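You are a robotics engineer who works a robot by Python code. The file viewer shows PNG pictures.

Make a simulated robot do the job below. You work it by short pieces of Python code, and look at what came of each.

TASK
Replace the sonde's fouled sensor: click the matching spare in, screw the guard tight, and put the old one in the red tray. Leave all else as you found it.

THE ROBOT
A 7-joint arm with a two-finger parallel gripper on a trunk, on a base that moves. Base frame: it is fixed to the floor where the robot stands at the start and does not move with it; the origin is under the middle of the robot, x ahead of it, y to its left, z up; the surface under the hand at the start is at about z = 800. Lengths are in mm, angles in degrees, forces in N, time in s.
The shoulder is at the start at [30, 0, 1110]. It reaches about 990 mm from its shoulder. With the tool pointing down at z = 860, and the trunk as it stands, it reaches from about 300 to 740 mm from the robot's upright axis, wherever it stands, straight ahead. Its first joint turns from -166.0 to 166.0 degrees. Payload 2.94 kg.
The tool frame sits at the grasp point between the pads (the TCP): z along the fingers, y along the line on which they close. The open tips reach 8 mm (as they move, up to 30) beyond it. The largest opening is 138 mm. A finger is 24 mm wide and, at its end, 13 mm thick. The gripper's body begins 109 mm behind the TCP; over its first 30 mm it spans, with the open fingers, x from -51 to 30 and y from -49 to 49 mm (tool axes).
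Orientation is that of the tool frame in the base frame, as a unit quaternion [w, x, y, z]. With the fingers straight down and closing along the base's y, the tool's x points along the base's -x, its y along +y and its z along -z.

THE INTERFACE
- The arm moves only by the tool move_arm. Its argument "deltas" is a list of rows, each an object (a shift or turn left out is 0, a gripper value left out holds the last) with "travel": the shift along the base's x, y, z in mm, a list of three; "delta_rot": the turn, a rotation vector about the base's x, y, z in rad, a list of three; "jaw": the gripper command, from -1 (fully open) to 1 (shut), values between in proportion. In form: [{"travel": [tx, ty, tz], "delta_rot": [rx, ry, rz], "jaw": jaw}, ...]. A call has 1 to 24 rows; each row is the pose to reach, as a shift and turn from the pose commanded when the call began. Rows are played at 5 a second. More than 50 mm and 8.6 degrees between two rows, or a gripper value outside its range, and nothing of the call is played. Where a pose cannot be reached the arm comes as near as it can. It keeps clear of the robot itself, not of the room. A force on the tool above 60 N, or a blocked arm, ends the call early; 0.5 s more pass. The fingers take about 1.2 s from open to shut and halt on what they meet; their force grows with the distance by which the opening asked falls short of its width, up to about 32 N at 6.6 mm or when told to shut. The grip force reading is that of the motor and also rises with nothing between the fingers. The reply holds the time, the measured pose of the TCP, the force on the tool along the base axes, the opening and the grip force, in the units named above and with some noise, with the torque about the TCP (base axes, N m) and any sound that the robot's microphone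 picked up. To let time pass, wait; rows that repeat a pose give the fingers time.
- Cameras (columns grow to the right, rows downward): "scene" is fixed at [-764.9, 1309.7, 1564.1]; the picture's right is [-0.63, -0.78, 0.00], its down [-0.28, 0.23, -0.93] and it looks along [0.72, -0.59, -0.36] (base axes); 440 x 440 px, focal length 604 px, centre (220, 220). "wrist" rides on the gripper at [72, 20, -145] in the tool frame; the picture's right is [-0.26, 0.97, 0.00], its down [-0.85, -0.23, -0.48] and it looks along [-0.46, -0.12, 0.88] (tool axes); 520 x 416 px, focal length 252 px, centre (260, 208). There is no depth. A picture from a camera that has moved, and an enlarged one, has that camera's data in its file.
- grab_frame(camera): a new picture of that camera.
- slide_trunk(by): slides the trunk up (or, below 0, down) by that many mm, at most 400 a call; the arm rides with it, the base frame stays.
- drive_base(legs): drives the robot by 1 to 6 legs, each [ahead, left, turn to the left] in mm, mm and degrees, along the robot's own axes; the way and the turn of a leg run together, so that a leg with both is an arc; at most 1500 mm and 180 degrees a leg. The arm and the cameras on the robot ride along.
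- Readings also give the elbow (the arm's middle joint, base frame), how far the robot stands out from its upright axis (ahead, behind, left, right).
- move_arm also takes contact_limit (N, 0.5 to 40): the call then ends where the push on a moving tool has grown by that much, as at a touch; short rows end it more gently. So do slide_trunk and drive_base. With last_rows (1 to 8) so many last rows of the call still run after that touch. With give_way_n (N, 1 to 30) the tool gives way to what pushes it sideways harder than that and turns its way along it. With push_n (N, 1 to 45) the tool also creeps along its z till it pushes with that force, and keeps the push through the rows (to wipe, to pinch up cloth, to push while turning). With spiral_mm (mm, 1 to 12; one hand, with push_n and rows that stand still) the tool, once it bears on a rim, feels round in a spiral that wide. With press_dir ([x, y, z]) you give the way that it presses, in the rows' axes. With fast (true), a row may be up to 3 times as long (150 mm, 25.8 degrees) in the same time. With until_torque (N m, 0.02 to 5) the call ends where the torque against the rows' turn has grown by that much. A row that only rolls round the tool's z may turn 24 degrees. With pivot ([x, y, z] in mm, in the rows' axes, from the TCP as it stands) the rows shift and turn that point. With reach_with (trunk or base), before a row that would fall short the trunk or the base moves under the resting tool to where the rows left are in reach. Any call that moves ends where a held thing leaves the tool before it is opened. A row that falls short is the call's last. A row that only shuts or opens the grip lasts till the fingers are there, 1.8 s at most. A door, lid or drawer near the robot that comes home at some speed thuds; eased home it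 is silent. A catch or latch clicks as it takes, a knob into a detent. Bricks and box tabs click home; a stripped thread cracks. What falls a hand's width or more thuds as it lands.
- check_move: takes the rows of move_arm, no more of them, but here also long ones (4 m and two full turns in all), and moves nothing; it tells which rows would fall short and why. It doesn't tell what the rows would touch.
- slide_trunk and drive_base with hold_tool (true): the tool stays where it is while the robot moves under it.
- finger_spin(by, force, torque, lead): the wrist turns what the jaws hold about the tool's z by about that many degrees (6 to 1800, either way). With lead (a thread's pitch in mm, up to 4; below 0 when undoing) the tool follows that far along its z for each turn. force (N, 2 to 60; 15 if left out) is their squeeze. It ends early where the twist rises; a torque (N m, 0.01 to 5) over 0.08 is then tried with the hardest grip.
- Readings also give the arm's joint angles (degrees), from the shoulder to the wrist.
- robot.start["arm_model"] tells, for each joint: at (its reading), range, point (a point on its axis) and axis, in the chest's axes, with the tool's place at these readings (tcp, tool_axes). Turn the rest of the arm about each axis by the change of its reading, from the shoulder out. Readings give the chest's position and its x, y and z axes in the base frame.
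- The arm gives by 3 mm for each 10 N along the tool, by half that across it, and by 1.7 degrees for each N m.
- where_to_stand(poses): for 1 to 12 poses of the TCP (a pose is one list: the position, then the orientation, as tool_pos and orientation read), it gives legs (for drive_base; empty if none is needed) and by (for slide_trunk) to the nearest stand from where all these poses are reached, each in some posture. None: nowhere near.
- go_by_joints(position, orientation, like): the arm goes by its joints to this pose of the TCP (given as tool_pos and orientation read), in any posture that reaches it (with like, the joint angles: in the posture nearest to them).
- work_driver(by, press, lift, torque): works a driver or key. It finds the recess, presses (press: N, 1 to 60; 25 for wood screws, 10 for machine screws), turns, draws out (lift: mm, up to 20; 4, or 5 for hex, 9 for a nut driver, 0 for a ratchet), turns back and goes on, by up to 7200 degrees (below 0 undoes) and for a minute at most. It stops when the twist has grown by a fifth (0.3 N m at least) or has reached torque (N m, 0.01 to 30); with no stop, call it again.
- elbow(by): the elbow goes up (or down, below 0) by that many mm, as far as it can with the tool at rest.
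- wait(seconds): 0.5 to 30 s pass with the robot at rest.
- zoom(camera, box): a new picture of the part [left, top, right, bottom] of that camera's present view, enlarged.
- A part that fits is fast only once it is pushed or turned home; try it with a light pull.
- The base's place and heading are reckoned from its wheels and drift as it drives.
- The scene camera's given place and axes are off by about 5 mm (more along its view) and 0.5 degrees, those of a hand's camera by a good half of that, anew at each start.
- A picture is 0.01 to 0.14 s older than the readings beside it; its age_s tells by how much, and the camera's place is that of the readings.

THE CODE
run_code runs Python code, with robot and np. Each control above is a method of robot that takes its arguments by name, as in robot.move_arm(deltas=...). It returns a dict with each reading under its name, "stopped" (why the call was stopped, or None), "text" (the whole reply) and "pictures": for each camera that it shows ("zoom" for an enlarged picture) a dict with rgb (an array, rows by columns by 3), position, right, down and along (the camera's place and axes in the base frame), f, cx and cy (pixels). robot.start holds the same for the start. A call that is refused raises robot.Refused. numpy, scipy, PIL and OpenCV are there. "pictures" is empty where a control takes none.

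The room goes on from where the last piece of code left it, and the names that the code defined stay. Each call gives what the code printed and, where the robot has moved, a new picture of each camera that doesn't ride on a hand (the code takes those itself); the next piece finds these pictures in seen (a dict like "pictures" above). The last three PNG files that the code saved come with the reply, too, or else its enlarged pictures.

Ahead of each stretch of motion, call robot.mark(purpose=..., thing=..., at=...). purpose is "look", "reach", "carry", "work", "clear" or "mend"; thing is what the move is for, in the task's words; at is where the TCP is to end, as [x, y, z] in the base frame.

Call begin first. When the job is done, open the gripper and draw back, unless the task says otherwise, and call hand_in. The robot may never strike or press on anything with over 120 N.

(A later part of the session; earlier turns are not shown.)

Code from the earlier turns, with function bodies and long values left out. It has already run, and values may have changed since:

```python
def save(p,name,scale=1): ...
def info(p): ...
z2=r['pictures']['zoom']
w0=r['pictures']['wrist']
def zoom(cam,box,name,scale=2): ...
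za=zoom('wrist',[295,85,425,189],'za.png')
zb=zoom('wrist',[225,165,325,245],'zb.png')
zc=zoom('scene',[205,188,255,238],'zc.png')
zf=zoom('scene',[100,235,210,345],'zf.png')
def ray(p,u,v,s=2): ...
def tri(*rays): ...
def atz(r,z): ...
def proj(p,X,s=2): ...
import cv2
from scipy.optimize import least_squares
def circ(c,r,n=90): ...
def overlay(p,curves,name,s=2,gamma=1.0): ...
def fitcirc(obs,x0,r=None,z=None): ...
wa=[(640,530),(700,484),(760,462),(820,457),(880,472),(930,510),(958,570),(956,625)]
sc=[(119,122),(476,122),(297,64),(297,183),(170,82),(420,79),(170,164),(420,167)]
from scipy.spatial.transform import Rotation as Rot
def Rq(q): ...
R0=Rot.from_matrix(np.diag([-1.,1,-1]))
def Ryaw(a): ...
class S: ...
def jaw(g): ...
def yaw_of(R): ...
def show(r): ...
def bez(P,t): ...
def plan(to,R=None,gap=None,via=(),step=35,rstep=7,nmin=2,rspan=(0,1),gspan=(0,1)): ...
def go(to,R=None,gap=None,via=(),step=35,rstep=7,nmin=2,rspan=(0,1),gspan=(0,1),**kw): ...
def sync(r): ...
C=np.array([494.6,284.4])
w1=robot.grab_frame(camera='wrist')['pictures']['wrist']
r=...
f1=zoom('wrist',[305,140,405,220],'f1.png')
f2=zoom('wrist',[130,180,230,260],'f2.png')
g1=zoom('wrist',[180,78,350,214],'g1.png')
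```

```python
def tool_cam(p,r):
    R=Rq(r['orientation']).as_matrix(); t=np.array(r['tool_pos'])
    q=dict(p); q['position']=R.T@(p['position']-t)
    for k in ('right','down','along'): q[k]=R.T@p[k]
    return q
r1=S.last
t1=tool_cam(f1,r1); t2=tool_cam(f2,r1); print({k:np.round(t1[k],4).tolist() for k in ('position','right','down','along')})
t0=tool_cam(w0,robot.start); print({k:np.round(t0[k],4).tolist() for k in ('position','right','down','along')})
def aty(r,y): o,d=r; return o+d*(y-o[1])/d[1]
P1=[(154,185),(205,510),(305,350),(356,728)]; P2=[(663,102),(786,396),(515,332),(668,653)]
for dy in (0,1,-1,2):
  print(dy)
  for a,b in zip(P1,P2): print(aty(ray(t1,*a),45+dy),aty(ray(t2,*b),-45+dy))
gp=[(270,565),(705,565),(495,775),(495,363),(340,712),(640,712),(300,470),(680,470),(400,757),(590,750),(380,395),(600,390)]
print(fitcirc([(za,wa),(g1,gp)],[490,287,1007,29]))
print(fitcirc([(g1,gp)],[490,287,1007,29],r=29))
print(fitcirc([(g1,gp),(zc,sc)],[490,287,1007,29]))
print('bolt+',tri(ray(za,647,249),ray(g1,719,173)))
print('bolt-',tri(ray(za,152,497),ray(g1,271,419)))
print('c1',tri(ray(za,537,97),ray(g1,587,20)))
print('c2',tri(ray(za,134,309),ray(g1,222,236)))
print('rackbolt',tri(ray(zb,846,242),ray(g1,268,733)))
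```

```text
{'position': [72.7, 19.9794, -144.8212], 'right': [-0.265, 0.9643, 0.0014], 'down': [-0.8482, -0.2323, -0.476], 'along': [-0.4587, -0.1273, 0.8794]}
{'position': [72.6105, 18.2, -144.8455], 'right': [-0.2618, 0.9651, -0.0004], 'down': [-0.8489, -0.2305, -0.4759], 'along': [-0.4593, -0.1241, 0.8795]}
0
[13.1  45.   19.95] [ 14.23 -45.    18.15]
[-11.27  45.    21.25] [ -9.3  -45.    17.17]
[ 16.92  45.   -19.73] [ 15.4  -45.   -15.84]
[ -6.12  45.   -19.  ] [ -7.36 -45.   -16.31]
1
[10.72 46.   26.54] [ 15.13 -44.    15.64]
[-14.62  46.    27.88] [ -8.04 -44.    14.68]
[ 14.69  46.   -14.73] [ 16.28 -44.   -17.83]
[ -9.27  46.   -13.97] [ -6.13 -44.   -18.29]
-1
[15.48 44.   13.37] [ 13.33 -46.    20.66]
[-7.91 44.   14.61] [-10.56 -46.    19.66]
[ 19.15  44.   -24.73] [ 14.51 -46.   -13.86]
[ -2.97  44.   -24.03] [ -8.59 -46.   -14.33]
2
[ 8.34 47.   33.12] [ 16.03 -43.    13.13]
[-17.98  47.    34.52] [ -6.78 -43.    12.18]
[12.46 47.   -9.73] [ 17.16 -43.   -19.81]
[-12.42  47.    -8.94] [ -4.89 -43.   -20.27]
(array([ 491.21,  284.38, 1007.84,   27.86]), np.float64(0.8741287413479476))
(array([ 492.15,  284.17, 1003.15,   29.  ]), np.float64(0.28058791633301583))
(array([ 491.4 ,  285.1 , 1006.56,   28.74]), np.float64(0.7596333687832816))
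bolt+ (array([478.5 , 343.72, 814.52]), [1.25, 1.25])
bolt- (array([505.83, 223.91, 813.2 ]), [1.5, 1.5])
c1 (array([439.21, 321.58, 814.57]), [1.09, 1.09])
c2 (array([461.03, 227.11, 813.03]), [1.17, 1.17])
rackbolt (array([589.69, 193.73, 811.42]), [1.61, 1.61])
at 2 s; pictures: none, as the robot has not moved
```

```python
C=np.array([494.2,284.5])
robot.mark(purpose='reach',thing='guard',at=[494.2,284.5,1003])
r=go([C[0],C[1],1003],gap=70,step=20)
w2=zoom('wrist',[160,110,380,286],'w2.png'); r2=r; print(info(w2))
s2=zoom('scene',[185,160,265,240],'s2.png')
```

```text
t 3.4 pos [492.9, 285.2, 1004.4] ypr [0.   0.   0.23] F [-0.6, 0.2, -0.5] T [0.02, 0.0, -0.02] gap 69.5 gf 0.0 stopped None
joint angles: [-48.9, 33.2, -25.3, 85.4, 15.2, 64.8, 20.8]
joints allow a turn about the tool's z of: [180.0, -240.0]
{'position': array([ 419.6,  303.6, 1149. ]), 'right': array([0.26, 0.96, 0.  ]), 'down': array([ 0.85, -0.23,  0.48]), 'along': array([ 0.46, -0.12, -0.88]), 'f': 595.3, 'cx': 236.4, 'cy': 231.6, 'age_s': 0.114}
at 3 s; pictures: scene, w2.png, s2.png
```

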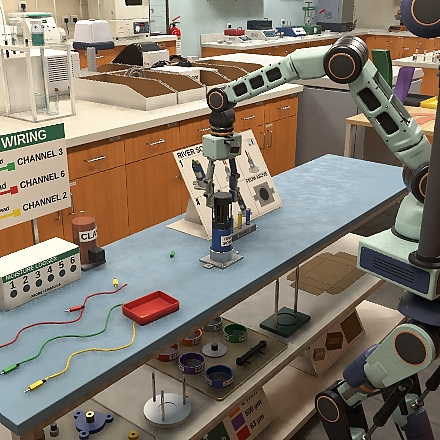

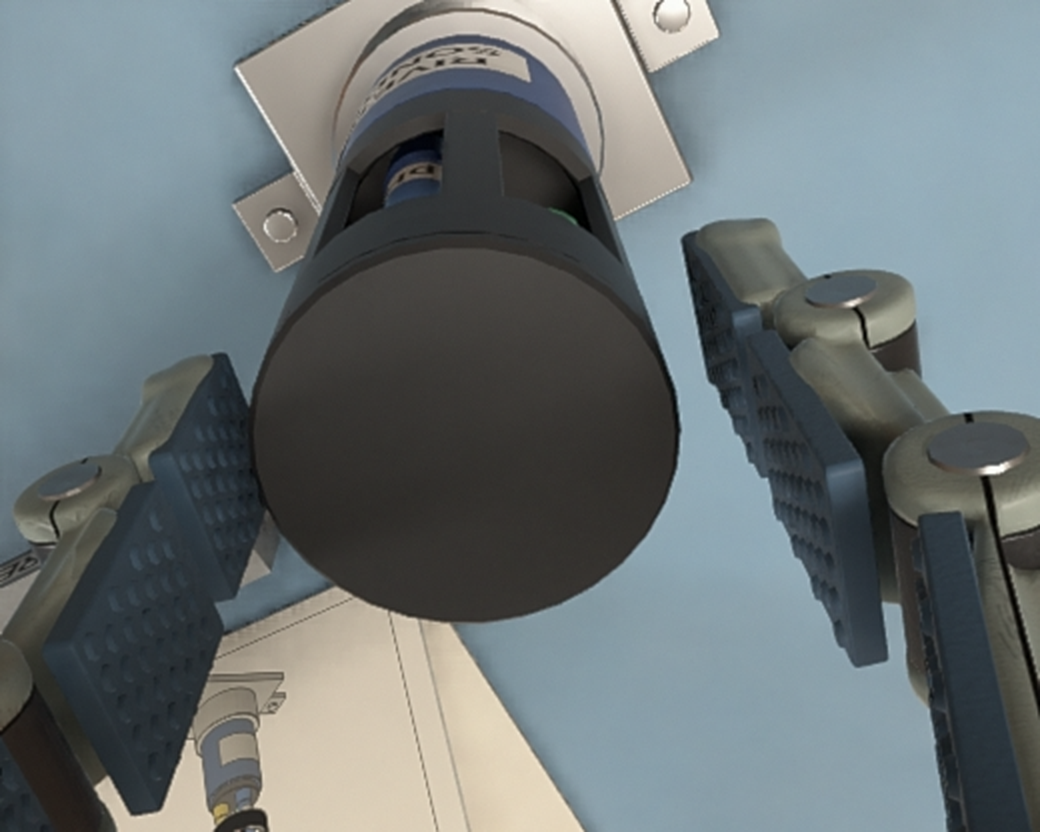

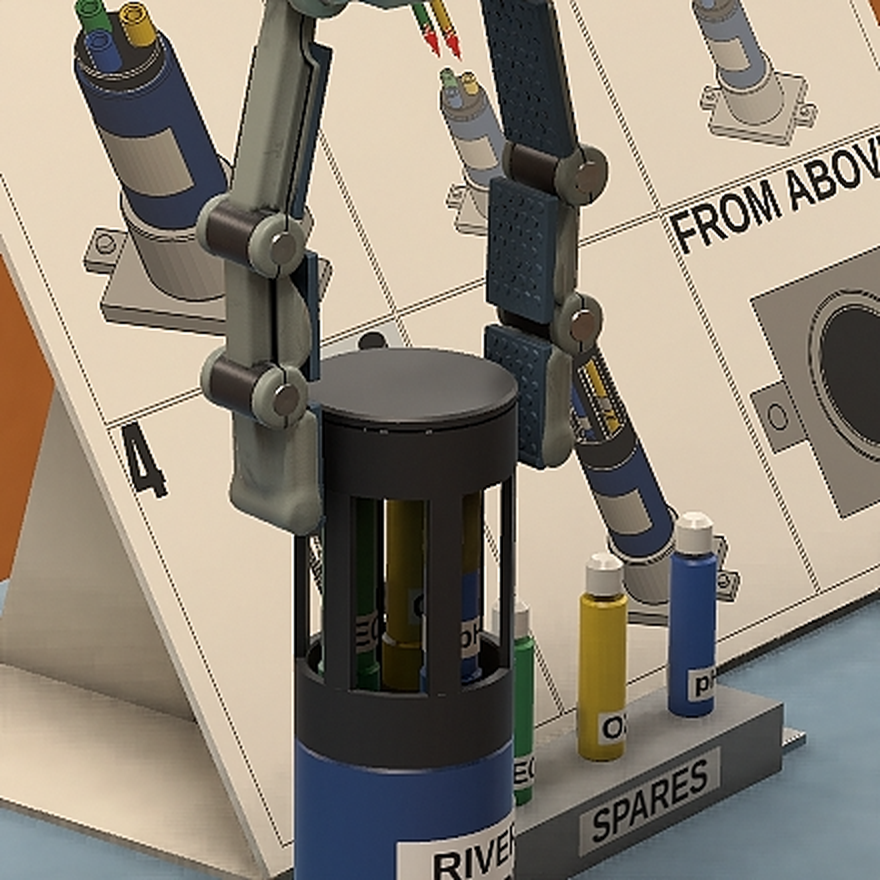

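```python
tt=tool_cam(w2,r2); print({k:np.round(tt[k],4).tolist() for k in ('position','right','down','along')})
CAMS=[t0,t1,tt]
def mean_cam():
    M=np.mean([np.stack([c['right'],c['down'],c['along']],1) for c in CAMS],0); U,_,V=np.linalg.svd(M); M=U@V
    return np.mean([c['position'] for c in CAMS],0),M
print(mean_cam())
CP=np.array([72.4,19.6,-145.0]); CM=mean_cam()[1]
def intool(p):
    q=dict(p); q['position']=CP.copy(); q['right'],q['down'],q['along']=CM.T; return q
def edge_refine(p,c,r,angs=None,w=8,s=2):
    im=cv2.resize(np.asarray(p['rgb']).astype(np.float32),None,fx=s,fy=s,interpolation=cv2.INTER_CUBIC)
    from scipy.ndimage import map_coordinates,gaussian_filter1d
    out=[]
    for a in np.radians(np.arange(0,360,10) if angs is None else angs):
        X=np.array(c)+r*np.array([np.cos(a),np.sin(a),0]); X2=np.array(c)+(r+1)*np.array([np.cos(a),np.sin(a),0])
        u=proj(p,X); n=proj(p,X2)-u; n/=np.linalg.norm(n)
        ts=np.arange(-w,w,0.25); pts=u[None]+ts[:,None]*n[None]-0.5
        v=np.stack([map_coordinates(im[...,k],[pts[:,1],pts[:,0]],order=1) for k in range(3)],1)
        g=np.linalg.norm(gaussian_filter1d(v,4,axis=0,order=1),axis=1); out.append(tuple(u+ts[np.argmax(g)]*n))
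    return out
q=intool(w2)
gp2=[(253,430),(680,425),(475,622),(330,565),(620,560),(470,234)]
x,e=fitcirc([(q,gp2)],[0,0,0,29],r=29); print(x,e)
gp2=edge_refine(q,x[:3],29,np.arange(80,281,5)); print(fitcirc([(q,gp2)],[0,0,0,29],r=29))
q=intool(g1); x,e=fitcirc([(q,gp)],[0,0,50,29],r=29); gp1=edge_refine(q,x[:3],29,np.arange(80,281,5)); print(fitcirc([(q,gp1)],[0,0,50,29],r=29))
q=intool(w2)
for a,b in zip([(682,239),(706,380),(734,316),(760,478)],[(226,353),(272,470),(172,445),(236,596)]): print(aty(ray(q,*a),35),aty(ray(q,*b),-35))
```

```text
{'position': [73.3, 18.9783, -144.5252], 'right': [-0.2638, 0.9646, 0.0012], 'down': [-0.8483, -0.2313, -0.4761], 'along': [-0.4591, -0.1266, 0.8794]}
(array([  72.87,   19.05, -144.73]), array([[-0.26, -0.85, -0.46],
       [ 0.96, -0.23, -0.13],
       [ 0.  , -0.48,  0.88]]))
[ 0.63 -0.73 -1.32 29.  ] 0.5421328545580905
(array([-0.07, -1.27, -1.61, 29.  ]), np.float64(0.08722009165836414))
(array([ 2.3 , -0.05, 48.74, 29.  ]), np.float64(0.04558377573742316))
[11.26 35.   26.47] [ 13.98 -35.    20.52]
[-15.49  35.    32.75] [ -6.56 -35.    20.01]
[ 16.85  35.   -18.46] [ 15.82 -35.   -12.82]
[ -6.71  35.   -15.37] [ -7.23 -35.   -13.75]
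at 3 s; pictures: none, as the robot has not moved
```

```python
robot.mark(purpose='reach',thing='guard',at=[494.5,284.5,1004])
r=robot.move_arm(deltas=[{'travel':[1.4,-0.7,0],'jaw':jaw(63)},{'travel':[1.4,-0.7,0],'jaw':jaw(49)}]); show(r)
S.pos=S.pos+[1.4,-0.7,0]; S.gap=49
w3=zoom('wrist',[160,110,380,286],'w3.png'); r3=r; CAMS.append(tool_cam(w3,r3))
q=intool(w3); gp3=edge_refine(q,[1.3,-0.6,-1.6],29,np.arange(100,261,5),w=12); print(fitcirc([(q,gp3)],[0,0,0,29],r=29))
```

```text
t 4.3 pos [494.2, 285.0, 1003.1] ypr [ 0.   -0.11  0.23] F [-0.8, 0.3, -0.5] T [0.2, 0.12, 0.0] gap 57.1 gf 31.8 stopped None
joint angles: [-48.8, 33.2, -25.3, 85.3, 15.2, 64.6, 20.7]
joints allow a turn about the tool's z of: [180.0, -240.0]
(array([ 2.42, -0.65, -3.31, 29.  ]), np.float64(0.2055751419817643))
at 4 s; pictures: scene, w3.png
```

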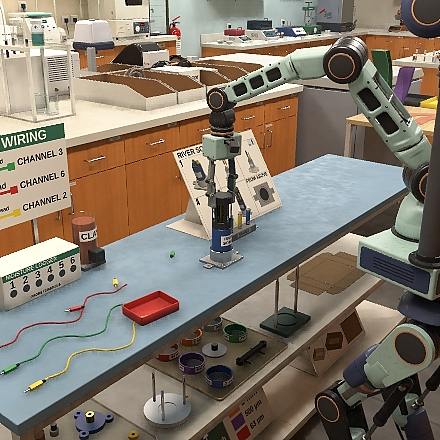

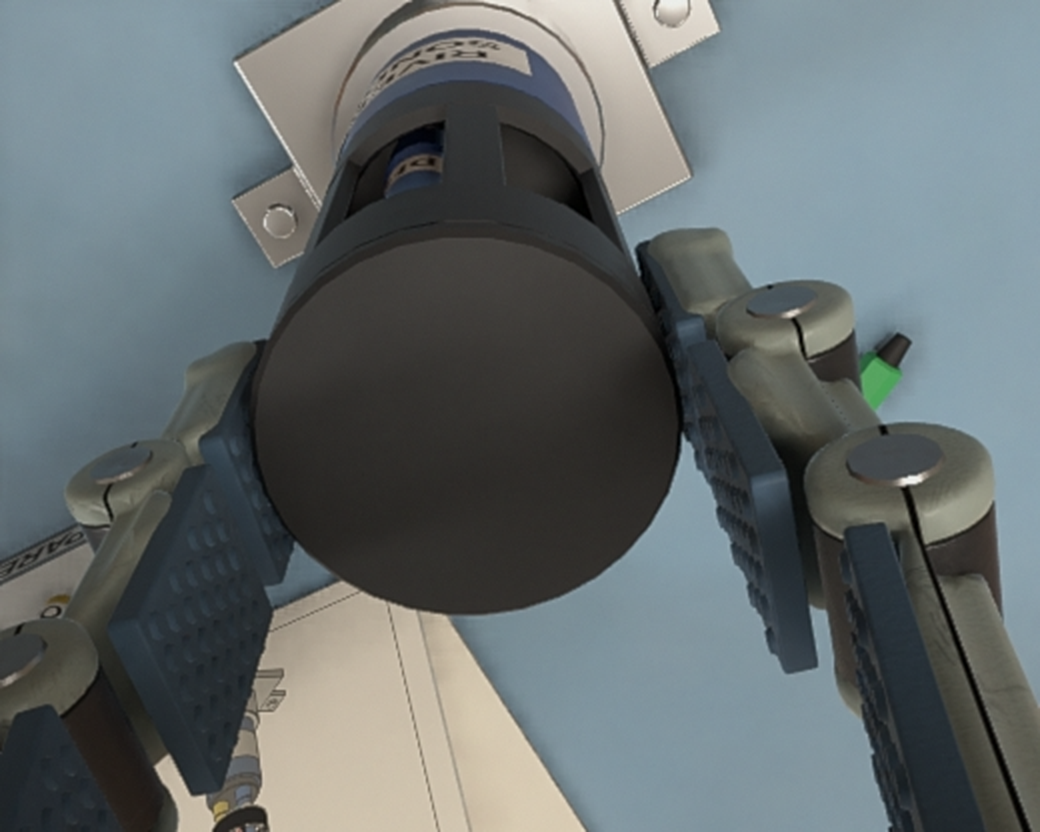

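```python
robot.mark(purpose='work',thing='guard',at=[494.5,284.5,1010])
r=robot.finger_spin(by=-1440,force=30,torque=2.0,lead=-3); show(r)
w4=zoom('wrist',[160,90,380,266],'w4.png'); r4=r; CAMS.append(tool_cam(w4,r4))
s4=zoom('scene',[185,170,265,250],'s4.png')
```

```text
t 46.2 pos [493.1, 283.8, 1016.2] ypr [-139.29    0.08    0.21] F [-0.3, -1.1, -1.0] T [0.01, -0.04, 0.02] gap 57.1 gf 31.5 stopped it has come off its thread and is still held
joint angles: [-1.3, 37.6, 46.1, 84.4, -27.9, 69.7, -169.5]
fingers rolled: -1120.0
strokes: 7
stopped: it has come off its thread and is still held
at 46 s; pictures: scene, w4.png, s4.png
```

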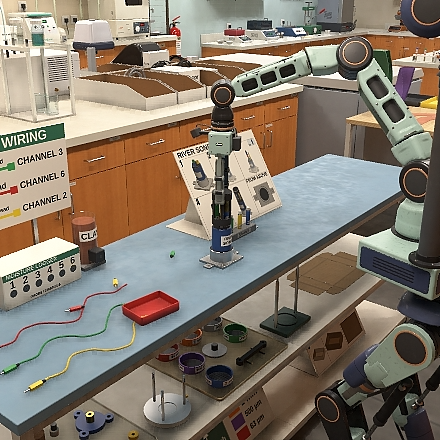

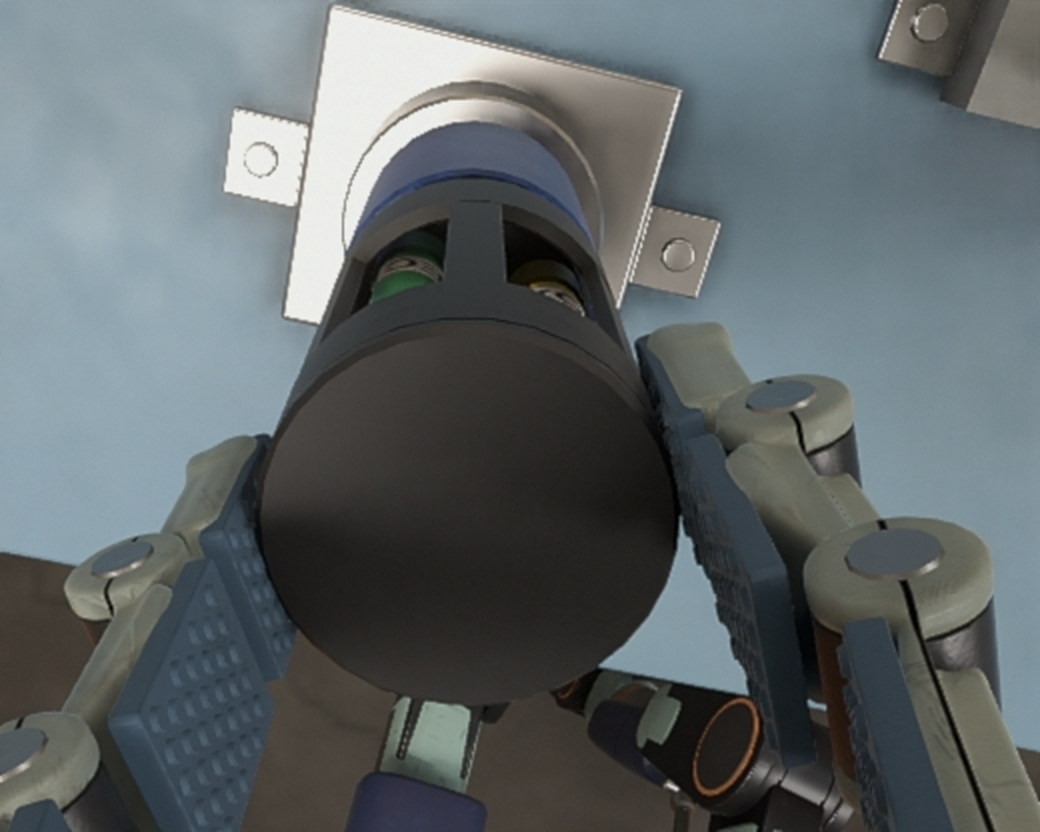

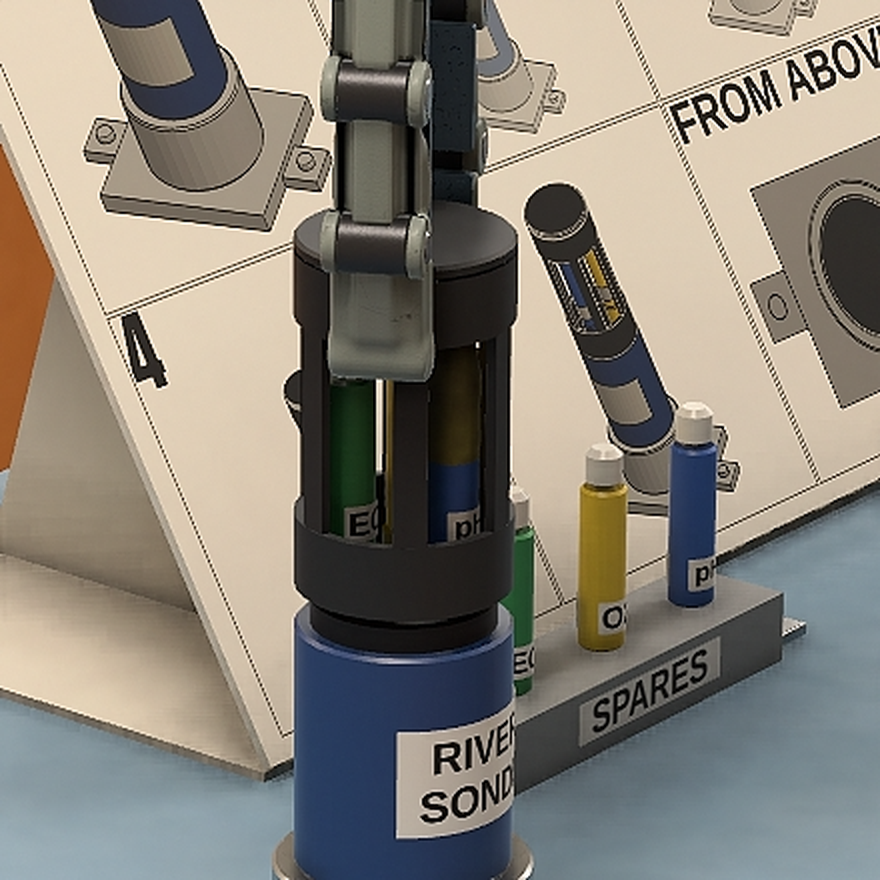

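```python
sync(r4)
w4f=robot.grab_frame(camera='wrist')['pictures']['wrist']; save(w4f,'w4f.png',2)
print(mean_cam())
CPm,CMm=mean_cam()
def toolpose(p,r):
    # average of the reading and of the pose implied by the picture
    Mc=np.stack([p['right'],p['down'],p['along']],1); Rp=Rot.from_matrix(Mc@CMm.T)
    Rr=Rq(r['orientation']); R=Rot.concatenate([Rp,Rr]).mean()
    tp=p['position']-R.apply(CPm)
    return (tp+np.array(r['tool_pos']))/2,R
VIEWS={'v0':toolpose(za,robot.start),'v1':toolpose(g1,r1),'v2':toolpose(w2,r2),'v3':toolpose(w3,r3),'v4':toolpose(w4,r4)}
for k,v in VIEWS.items(): print(k,v[0],yaw_of(v[1]))
OBS=[('v0',za,{'b+':(647,249),'b-':(152,497),'c1':(537,97),'c2':(134,309),'c4':(268,625)}),
('v0',zb,{'rb':(846,242),'rb2':(172,553),'sb':(305,688),'sy':(516,594),'sg':(736,497)}),
('v1',g1,{'b+':(719,173),'b-':(271,419),'c1':(587,20),'c2':(222,236),'c3':(743,366),'rb':(268,733)}),
('v2',w2,{'b+':(672,14),'b-':(280,226),'c2':(236,68),'c3':(691,180)}),
('v3',w3,{'b+':(672,9),'b-':(279,221),'c2':(235,63),'c3':(691,175)}),
('v4',w4,{'b+':(260,159),'b-':(678,255),'c1':(284,317),'c3':(334,7),'c4':(682,90)})]
SOBS=[(z2,{'b+':(227,780),'b-':(484,648),'c1':(372,808),'c2':(572,702),'c3':(141,731)}),(zc,{'sb':(759,331),'sy':(614,397),'sg':(465,464)})]
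PTS={'b+':[481,345,809],'b-':[508,224,809],'c1':[441,323,808],'c2':[463,227,808],'c3':[527,342,808],'c4':[549,246,808],'rb':[592,194,809],'rb2':[628,35,809],'sb':[621,71,885],'sy':[611,115,885],'sg':[601,159,885]}
SAMEZ=[('b+','b-'),('c1','c2'),('c1','c3'),('c1','c4'),('rb','rb2'),('sb','sy'),('sb','sg')]
def campose(p,t,R,cal):
    q=dict(p); q['position']=t+R.apply(CPm+cal[:3]); M=R.as_matrix()@Rot.from_rotvec(np.radians(cal[3:6])).as_matrix()@CMm
    q['right'],q['down'],q['along']=M.T; return q
def scenepose(p,cal):
    q=dict(p); q['position']=p['position']+cal[:3]; R=Rot.from_rotvec(np.radians(cal[3:6]))
    for k in ('right','down','along'): q[k]=R.apply(p[k])
    return q
def BA(verbose=True):
    global CAL,SCAL,VFIT
    pk=list(PTS); vk=list(VIEWS)
    def unpack(x):
        P={k:x[12+3*i:15+3*i] for i,k in enumerate(pk)}; o=12+3*len(pk)
        D={k:x[o+6*i:o+6*i+6] for i,k in enumerate(vk)}
        V={k:(VIEWS[k][0]+D[k][:3],Rot.from_rotvec(np.radians(D[k][3:]))*VIEWS[k][1]) for k in vk}
        return x[:6],x[6:12],P,D,V
    def f(x):
        cal,scal,P,D,V=unpack(x); res=[cal[:3]/2.5,cal[3:]/0.3,scal[:3]/6,scal[3:]/0.5]
        for k in vk: res+= [D[k][:3]/0.4,D[k][3:]/0.08]
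        for v,p,o in OBS:
            q=campose(p,*V[v],cal)
            for k,uv in o.items(): res.append((proj(q,P[k])-uv)/1.5)
        for p,o in SOBS:
            q=scenepose(p,scal)
            for k,uv in o.items(): res.append((proj(q,P[k])-uv)/2.5)
        res.append(np.array([(P[a][2]-P[b][2])/0.1 for a,b in SAMEZ]))
        return np.concatenate(res)
    x0=np.r_[np.zeros(12),np.concatenate([PTS[k] for k in pk]),np.zeros(6*len(vk))]
    o=least_squares(f,x0); cal,scal,P,D,V=unpack(o.x); sd=np.sqrt(np.diag(np.linalg.inv(o.jac.T@o.jac)))
    CAL,SCAL,VFIT=cal,scal,V; PTS.update(P)
    print('cal',cal,sd[:6],'scal',scal,'rms',np.sqrt(np.mean(o.fun**2)),np.abs(o.fun).max())
    if verbose:
        for i,k in enumerate(pk): print(k,P[k],sd[12+3*i:15+3*i])
        for k in vk: print(k,V[k][0],D[k])
    print('centre',(P['b+']+P['b-'])/2,(P['c1']+P['c2']+P['c3']+P['c4'])/4)
BA()
```

```text
(array([  72.43,   19.09, -145.07]), array([[-0.26, -0.85, -0.46],
       [ 0.96, -0.23, -0.13],
       [ 0.  , -0.48,  0.88]]))
v0 [ 425.62  136.42 1160.18] [ 0.06 -0.11  0.02]
v1 [ 494.05  284.08 1053.88] [-0.04  0.01  0.2 ]
v2 [ 492.46  285.11 1004.13] [-0.   0.   0.2]
v3 [ 494.74  285.24 1003.32] [ 0.   -0.14  0.23]
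v4 [ 492.9   283.82 1016.49] [-139.31    0.05    0.19]
cal [-0.81  0.68 -0.39  0.08  0.16 -0.2 ] [1.24 1.09 2.46 0.16 0.19 0.19] scal [ 1.17 -2.67 -2.36 -0.27  0.11  0.12] rms 0.4582361726786883 1.3118264539903095
b+ [478.79 344.84 811.25] [0.42 0.45 2.97]
b- [506.37 224.12 811.24] [0.42 0.42 2.97]
c1 [439.16 322.32 811.1 ] [0.45 0.45 2.94]
c2 [461.33 227.14 811.09] [0.42 0.43 2.94]
c3 [524.29 341.77 811.09] [0.44 0.46 2.94]
c4 [546.56 247.03 811.11] [0.48 0.48 2.94]
rb [590.43 194.16 810.03] [0.95 0.59 3.33]
rb2 [625.98  38.11 810.03] [1.4  1.03 3.33]
sb [618.12  72.43 888.19] [1.22 0.87 3.21]
sy [608.11 116.17 888.19] [1.07 0.75 3.21]
sg [598.26 159.83 888.19] [0.94 0.66 3.21]
v0 [ 425.36  136.34 1160.09] [-0.25 -0.08 -0.09 -0.02  0.08  0.01]
v1 [ 494.57  284.09 1054.07] [ 0.52  0.01  0.19 -0.01 -0.1   0.  ]
v2 [ 492.69  285.29 1004.08] [ 0.23  0.18 -0.05  0.03 -0.03 -0.01]
v3 [ 494.24  285.15 1003.25] [-0.5  -0.09 -0.06 -0.01  0.07 -0.  ]
v4 [ 492.89  283.82 1016.53] [-0.01 -0.01  0.04 -0.01 -0.    0.01]
centre [492.58 284.48 811.24] [492.84 284.57 811.1 ]
at 46 s; pictures: w4f.png
```

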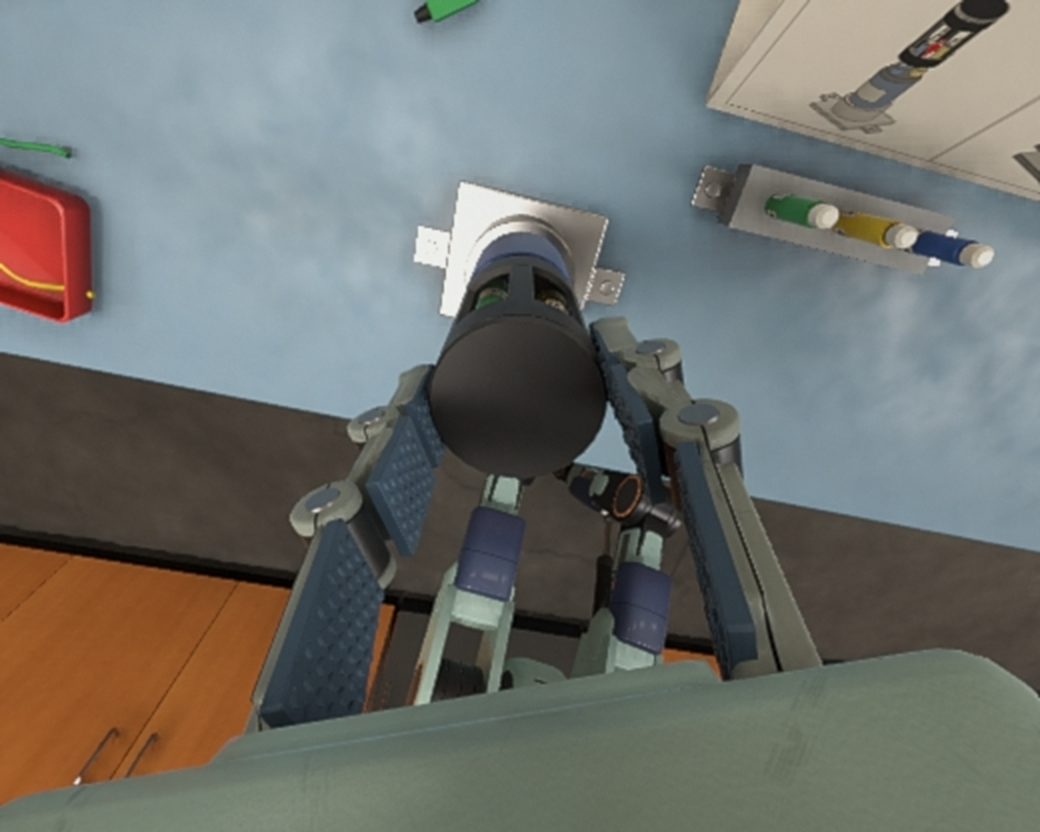

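```python
w4s=zoom('wrist',[340,50,500,178],'w4s.png')
w4t=zoom('wrist',[0,65,130,169],'w4t.png')
def wcal(p,v): return campose(p,*VFIT[v],CAL)
for p,v,z in ((w2,'v2',1006),(w3,'v3',1006),(g1,'v1',1006)):
    q=wcal(p,v); pts=edge_refine(q,[493.2,284.5,z],29,np.arange(-80,81,5),w=12); print(v,fitcirc([(q,pts)],[493,284,1006,29],r=29))
q=wcal(w4,'v4'); pts=edge_refine(q,[493.2,284.5,1016],29,np.arange(-70,71,5)-139,w=12); print(fitcirc([(q,pts)],[493,284,1016,29],r=29))
```

```text
v2 (array([ 492.24,  284.34, 1007.34,   29.  ]), np.float64(0.053821141754753984))
v3 (array([ 492.58,  284.66, 1006.46,   29.  ]), np.float64(0.3273559678022455))
v1 (array([ 492.69,  284.42, 1005.58,   29.  ]), np.float64(0.046675244088114104))
(array([ 492.29,  284.25, 1016.04,   29.  ]), np.float64(0.23395982932609508))
at 46 s; pictures: w4s.png, w4t.png
```

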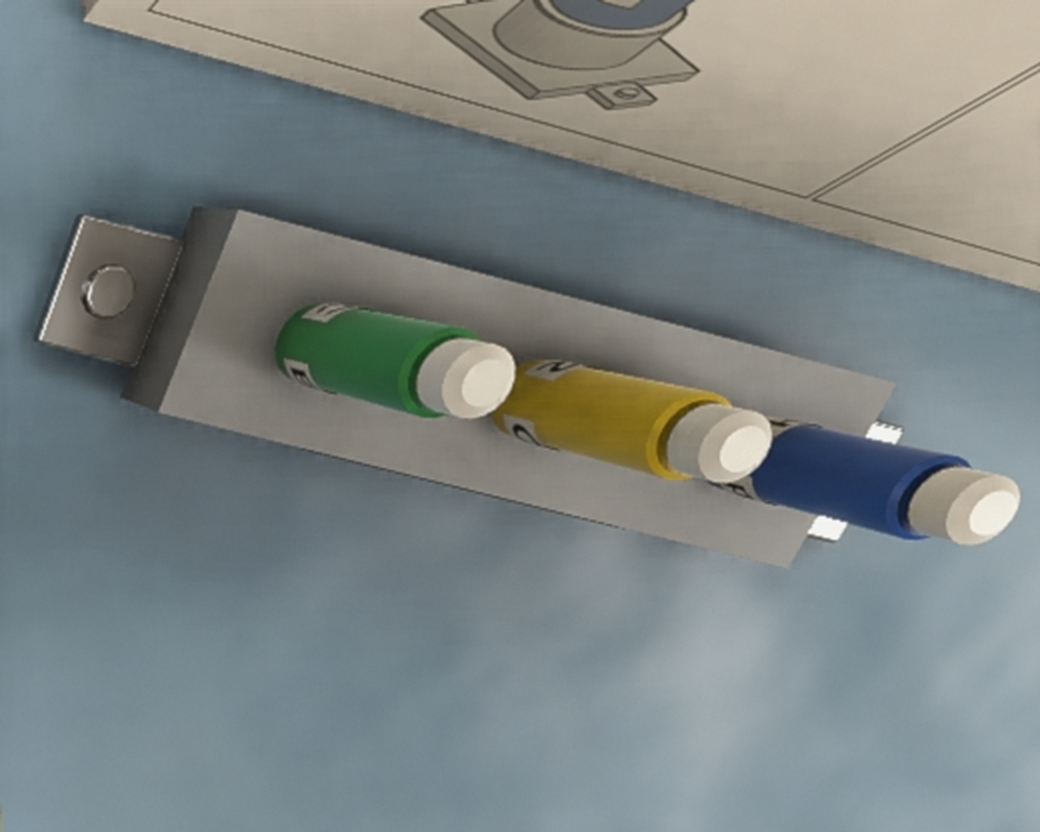

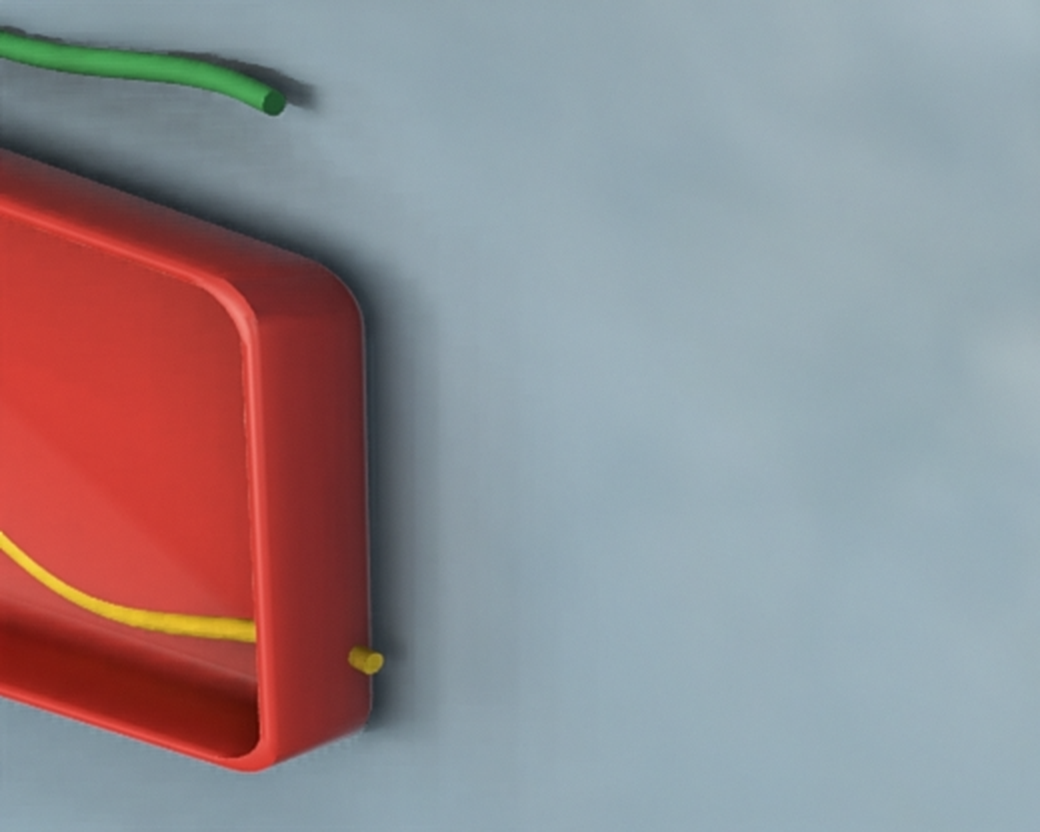

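```python
OBS.append(('v4',w4s,{'rb':(110,291),'sg':(486,380),'sy':(743,446),'sb':(993,511)}))
BA()
q=wcal(w4t,'v4'); sq=scenepose(zf,SCAL)
print(tri(ray(q,238,297),ray(sq,472,447)),tri(ray(q,262,761),ray(sq,632,528)))
for uv in [(182,565),(472,447),(632,528),(335,660)]: print('tray',atz(ray(sq,*uv),828))
q=wcal(w4s,'v4'); print('card corner',tri(ray(q,85,20),ray(wcal(zb,'v0'),1020,357)))
print('rack top',tri(ray(q,239,211),ray(wcal(zb,'v0'),837,372)),tri(ray(q,160,411),ray(wcal(zb,'v0'),768,226)))
print('rack foot',tri(ray(q,122,397),ray(wcal(zb,'v0'),753,186)))
print(robot.check_move(deltas=[{'travel':[0,0,100]},{'travel':[-50,150,100],'delta_rot':[0,0,-1.0]},{'travel':[-50,150,-120],'delta_rot':[0,0,-2.0]}])['text'])
```

```text
cal [-1.1   0.97 -0.24  0.11  0.24 -0.16] [1.11 0.89 2.45 0.13 0.17 0.18] scal [ 1.87 -2.99 -1.58 -0.25  0.19  0.13] rms 0.4615434636401773 1.40218557420144
b+ [478.79 345.08 809.77] [0.41 0.41 2.72]
b- [506.38 223.99 809.76] [0.41 0.4  2.72]
c1 [439.03 322.51 809.65] [0.42 0.43 2.69]
c2 [461.21 227.07 809.64] [0.4  0.41 2.69]
c3 [524.42 341.97 809.64] [0.43 0.43 2.69]
c4 [546.67 246.91 809.66] [0.47 0.47 2.69]
rb [590.63 194.01 808.39] [0.58 0.55 2.87]
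rb2 [626.2   37.56 808.39] [1.14 0.91 2.87]
sb [618.85  71.89 886.1 ] [0.94 0.75 2.68]
sy [608.83 115.89 886.09] [0.8  0.65 2.68]
sg [598.86 159.69 886.11] [0.68 0.57 2.68]
v0 [ 425.38  136.29 1160.08] [-0.24 -0.13 -0.11 -0.04  0.07  0.02]
v1 [ 494.61  284.11 1054.02] [ 0.56  0.03  0.14  0.   -0.1   0.01]
v2 [ 492.67  285.31 1004.04] [ 0.21  0.2  -0.09  0.03 -0.03 -0.01]
v3 [ 494.22  285.17 1003.22] [-0.52 -0.07 -0.1  -0.01  0.07 -0.  ]
v4 [ 492.89  283.81 1016.65] [-0.02 -0.01  0.16 -0.01 -0.01 -0.01]
centre [492.58 284.53 809.76] [492.83 284.62 809.65]
(array([407.64, 560.26, 826.94]), [0.1, 0.1]) (array([329.91, 552.36, 828.58]), [0.07, 0.07])
tray [397.03 673.14 828.  ]
tray [406.05 561.38 828.  ]
tray [330.83 551.81 828.  ]
tray [319.86 666.56 828.  ]
card corner (array([626.45, 225.05, 807.98]), [0.25, 0.25])
rack top (array([610.77, 186.09, 824.93]), [0.37, 0.37]) (array([575.75, 178.29, 824.55]), [0.14, 0.14])
rack foot (array([575.78, 178.13, 803.16]), [0.1, 0.1])
every row is in reach
at 46 s; pictures: scene
```

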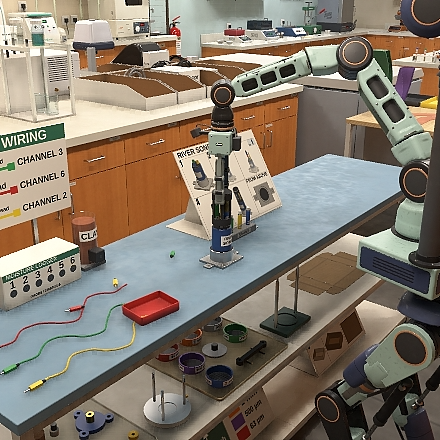

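```python
def rounded(P,rad):
    P=[np.array(p,float) for p in P]; out=[P[0]]
    rads=rad if hasattr(rad,'__len__') else [rad]*(len(P)-2)
    for i in range(1,len(P)-1):
        a=P[i-1]-P[i]; b=P[i+1]-P[i]; la,lb=np.linalg.norm(a),np.linalg.norm(b)
        ra=min(rads[i-1],la*(1 if i==1 else .5)); rb=min(rads[i-1],lb*(1 if i==len(P)-2 else .5))
        out+=[bez([P[i]+a/la*ra,P[i],P[i]+b/lb*rb],t) for t in np.linspace(0,1,30)]
    out.append(P[-1]); return np.array(out)
def plan2(way,R=None,gap=None,rad=30,step=35,rstep=8,nmin=2,rspan=(0,1),gspan=(0,1),ease=0.6):
    R=S.R if R is None else R
    pts=rounded([S.pos]+list(way),rad); L=np.r_[0,np.cumsum(np.linalg.norm(np.diff(pts,axis=0),axis=1))]
    rv=(R*S.R.inv()).as_rotvec()
    for n in range(nmin,200):
        u=np.arange(0,n+1)/n; s=(1-ease)*u+ease*(3*u**2-2*u**3)
        pp=np.stack([np.interp(s*L[-1],L,pts[:,k]) for k in range(3)],1)
        sr=np.clip((u-rspan[0])/(rspan[1]-rspan[0]),0,1); sg=np.clip((u-gspan[0])/(gspan[1]-gspan[0]),0,1)
        if np.linalg.norm(np.diff(pp,axis=0),axis=1).max()<=step and np.degrees(np.linalg.norm(rv))*np.diff(sr).max()<=rstep: break
    rows=[]
    for i in range(1,n+1):
        row={'travel':[float(x) for x in pp[i]-S.pos],'delta_rot':[float(x) for x in rv*sr[i]]}
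        if gap is not None: row['jaw']=jaw(S.gap+(gap-S.gap)*sg[i])
        rows.append(row)
    return rows
def go2(way,R=None,gap=None,rad=30,step=35,rstep=8,nmin=2,rspan=(0,1),gspan=(0,1),ease=0.6,dry=False,**kw):
    rows=plan2(way,R,gap,rad,step,rstep,nmin,rspan,gspan,ease)
    if dry:
        for w in rows: print(S.pos+w['travel'],np.degrees(w['delta_rot']),w.get('jaw'))
        print(len(rows), robot.check_move(deltas=rows[:24])['text']); return
    assert len(rows)<=24,len(rows)
    r=robot.move_arm(deltas=rows,**kw); show(r)
    if r['stopped']: sync(r)
    else:
        S.pos=np.array(way[-1],float); S.R=S.R if R is None else R
    if gap is not None: S.gap=gap
    return r
G=np.array([445.,430.])
robot.mark(purpose='carry',thing='guard',at=[445,430,899])
r=go2([[492.9,284.3,1135],[*G,1135],[*G,915]],Ryaw(110),rad=[30,70],step=36,rspan=(0.25,0.95))
w5=robot.grab_frame(camera='wrist')['pictures']['wrist']; r5=r; save(w5,'w5.png',2)
s5=zoom('scene',[160,185,270,295],'s5.png')
```

```text
t 50.7 pos [446.3, 428.9, 915.4] ypr [110.36   0.13  -0.19] F [-0.5, -1.0, -0.7] T [0.0, 0.01, 0.01] gap 57.1 gf 31.4 stopped None
joint angles: [-33.1, 47.2, 21.5, 75.5, -18.0, 60.8, -53.1]
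joints allow a turn about the tool's z of: [260.0, -140.0]
at 51 s; pictures: scene, w5.png, s5.png
```

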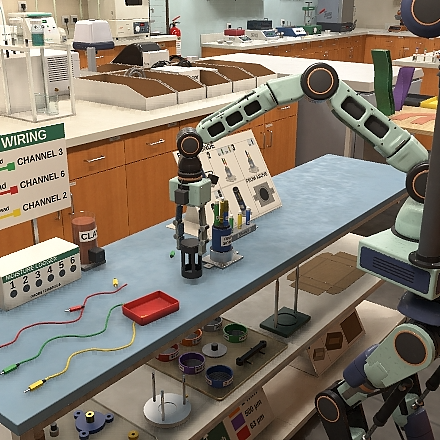

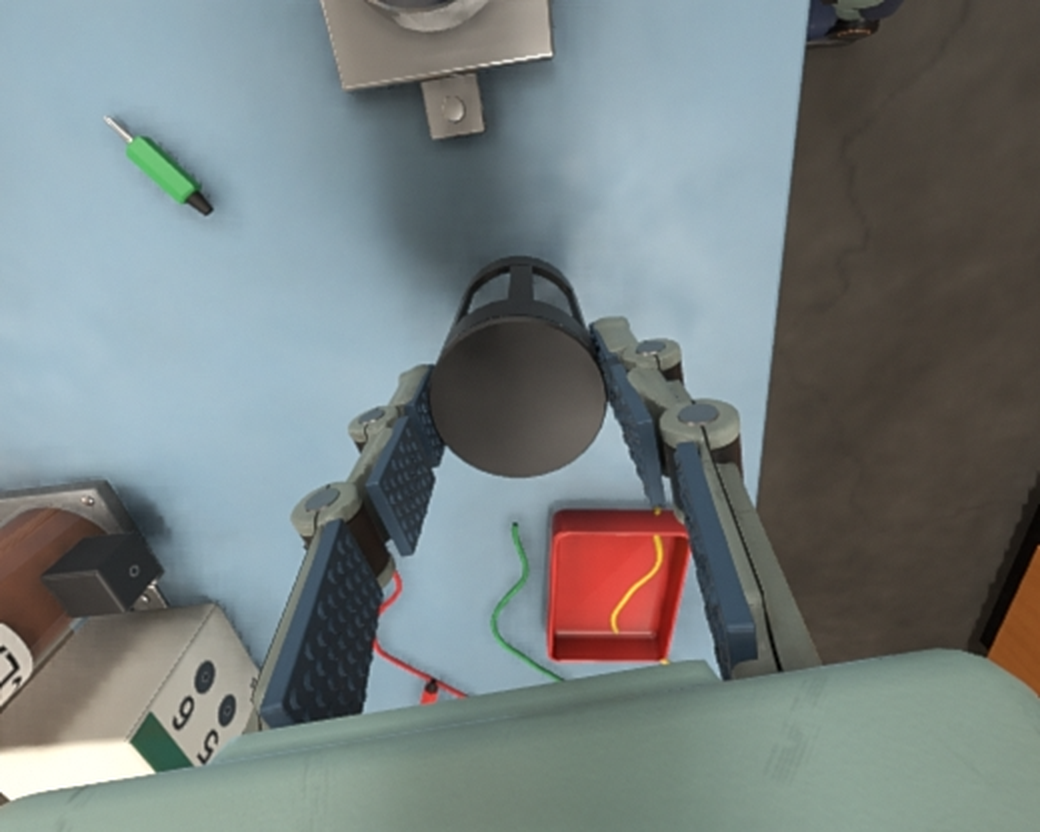

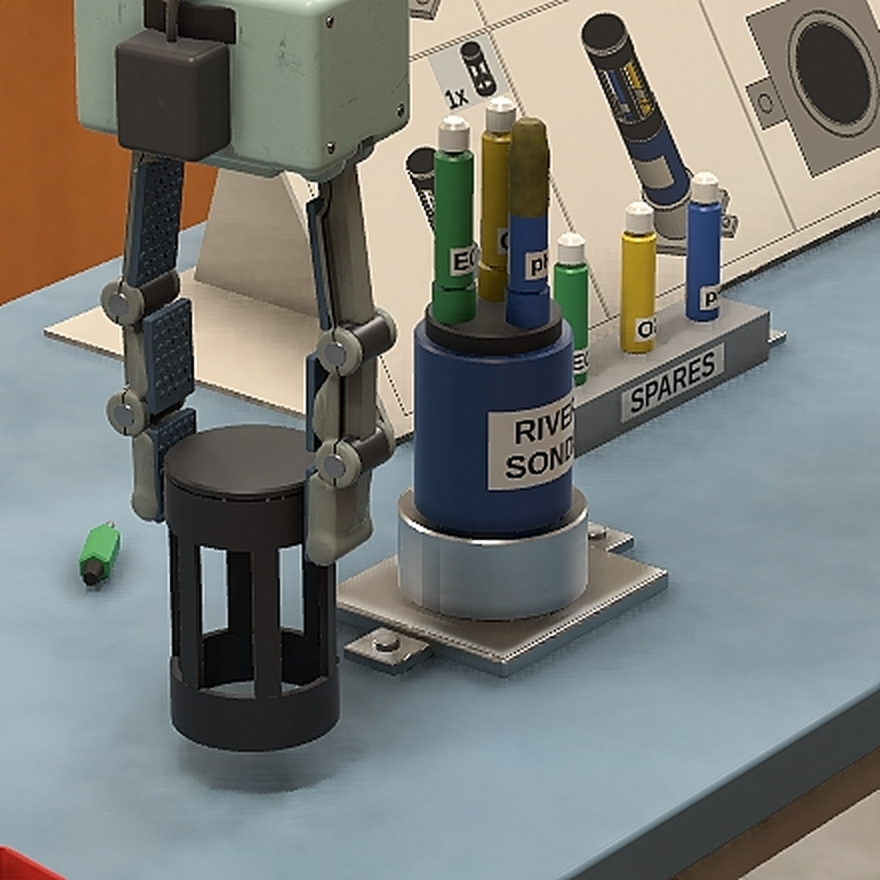

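```python
w5t=zoom('wrist',[245,240,365,336],'w5t.png')
w5p=zoom('wrist',[155,0,285,104],'w5p.png')
r=go([*G,893],step=4,contact_limit=4)
r6=r
s6=zoom('scene',[200,190,246,236],'s6.png')
```

```text
t 52.8 pos [445.4, 430.9, 898.2] ypr [110.36   0.13  -0.19] F [0.5, 0.4, 0.3] T [0.02, -0.05, -0.02] gap 57.1 gf 31.6 stopped stopped in row 7: the force on the tool changed by as much as was asked; the commanded pose now lies on the row's line, as far along as the tool got
joint angles: [-33.3, 48.8, 21.2, 75.8, -18.5, 59.0, -52.8]
joints allow a turn about the tool's z of: [260.0, -140.0]
stopped in row 7: the force on the tool changed by as much as was asked; the commanded pose now lies on the row's line, as far along as the tool got
at 53 s; pictures: scene, w5t.png, w5p.png, s6.png
```

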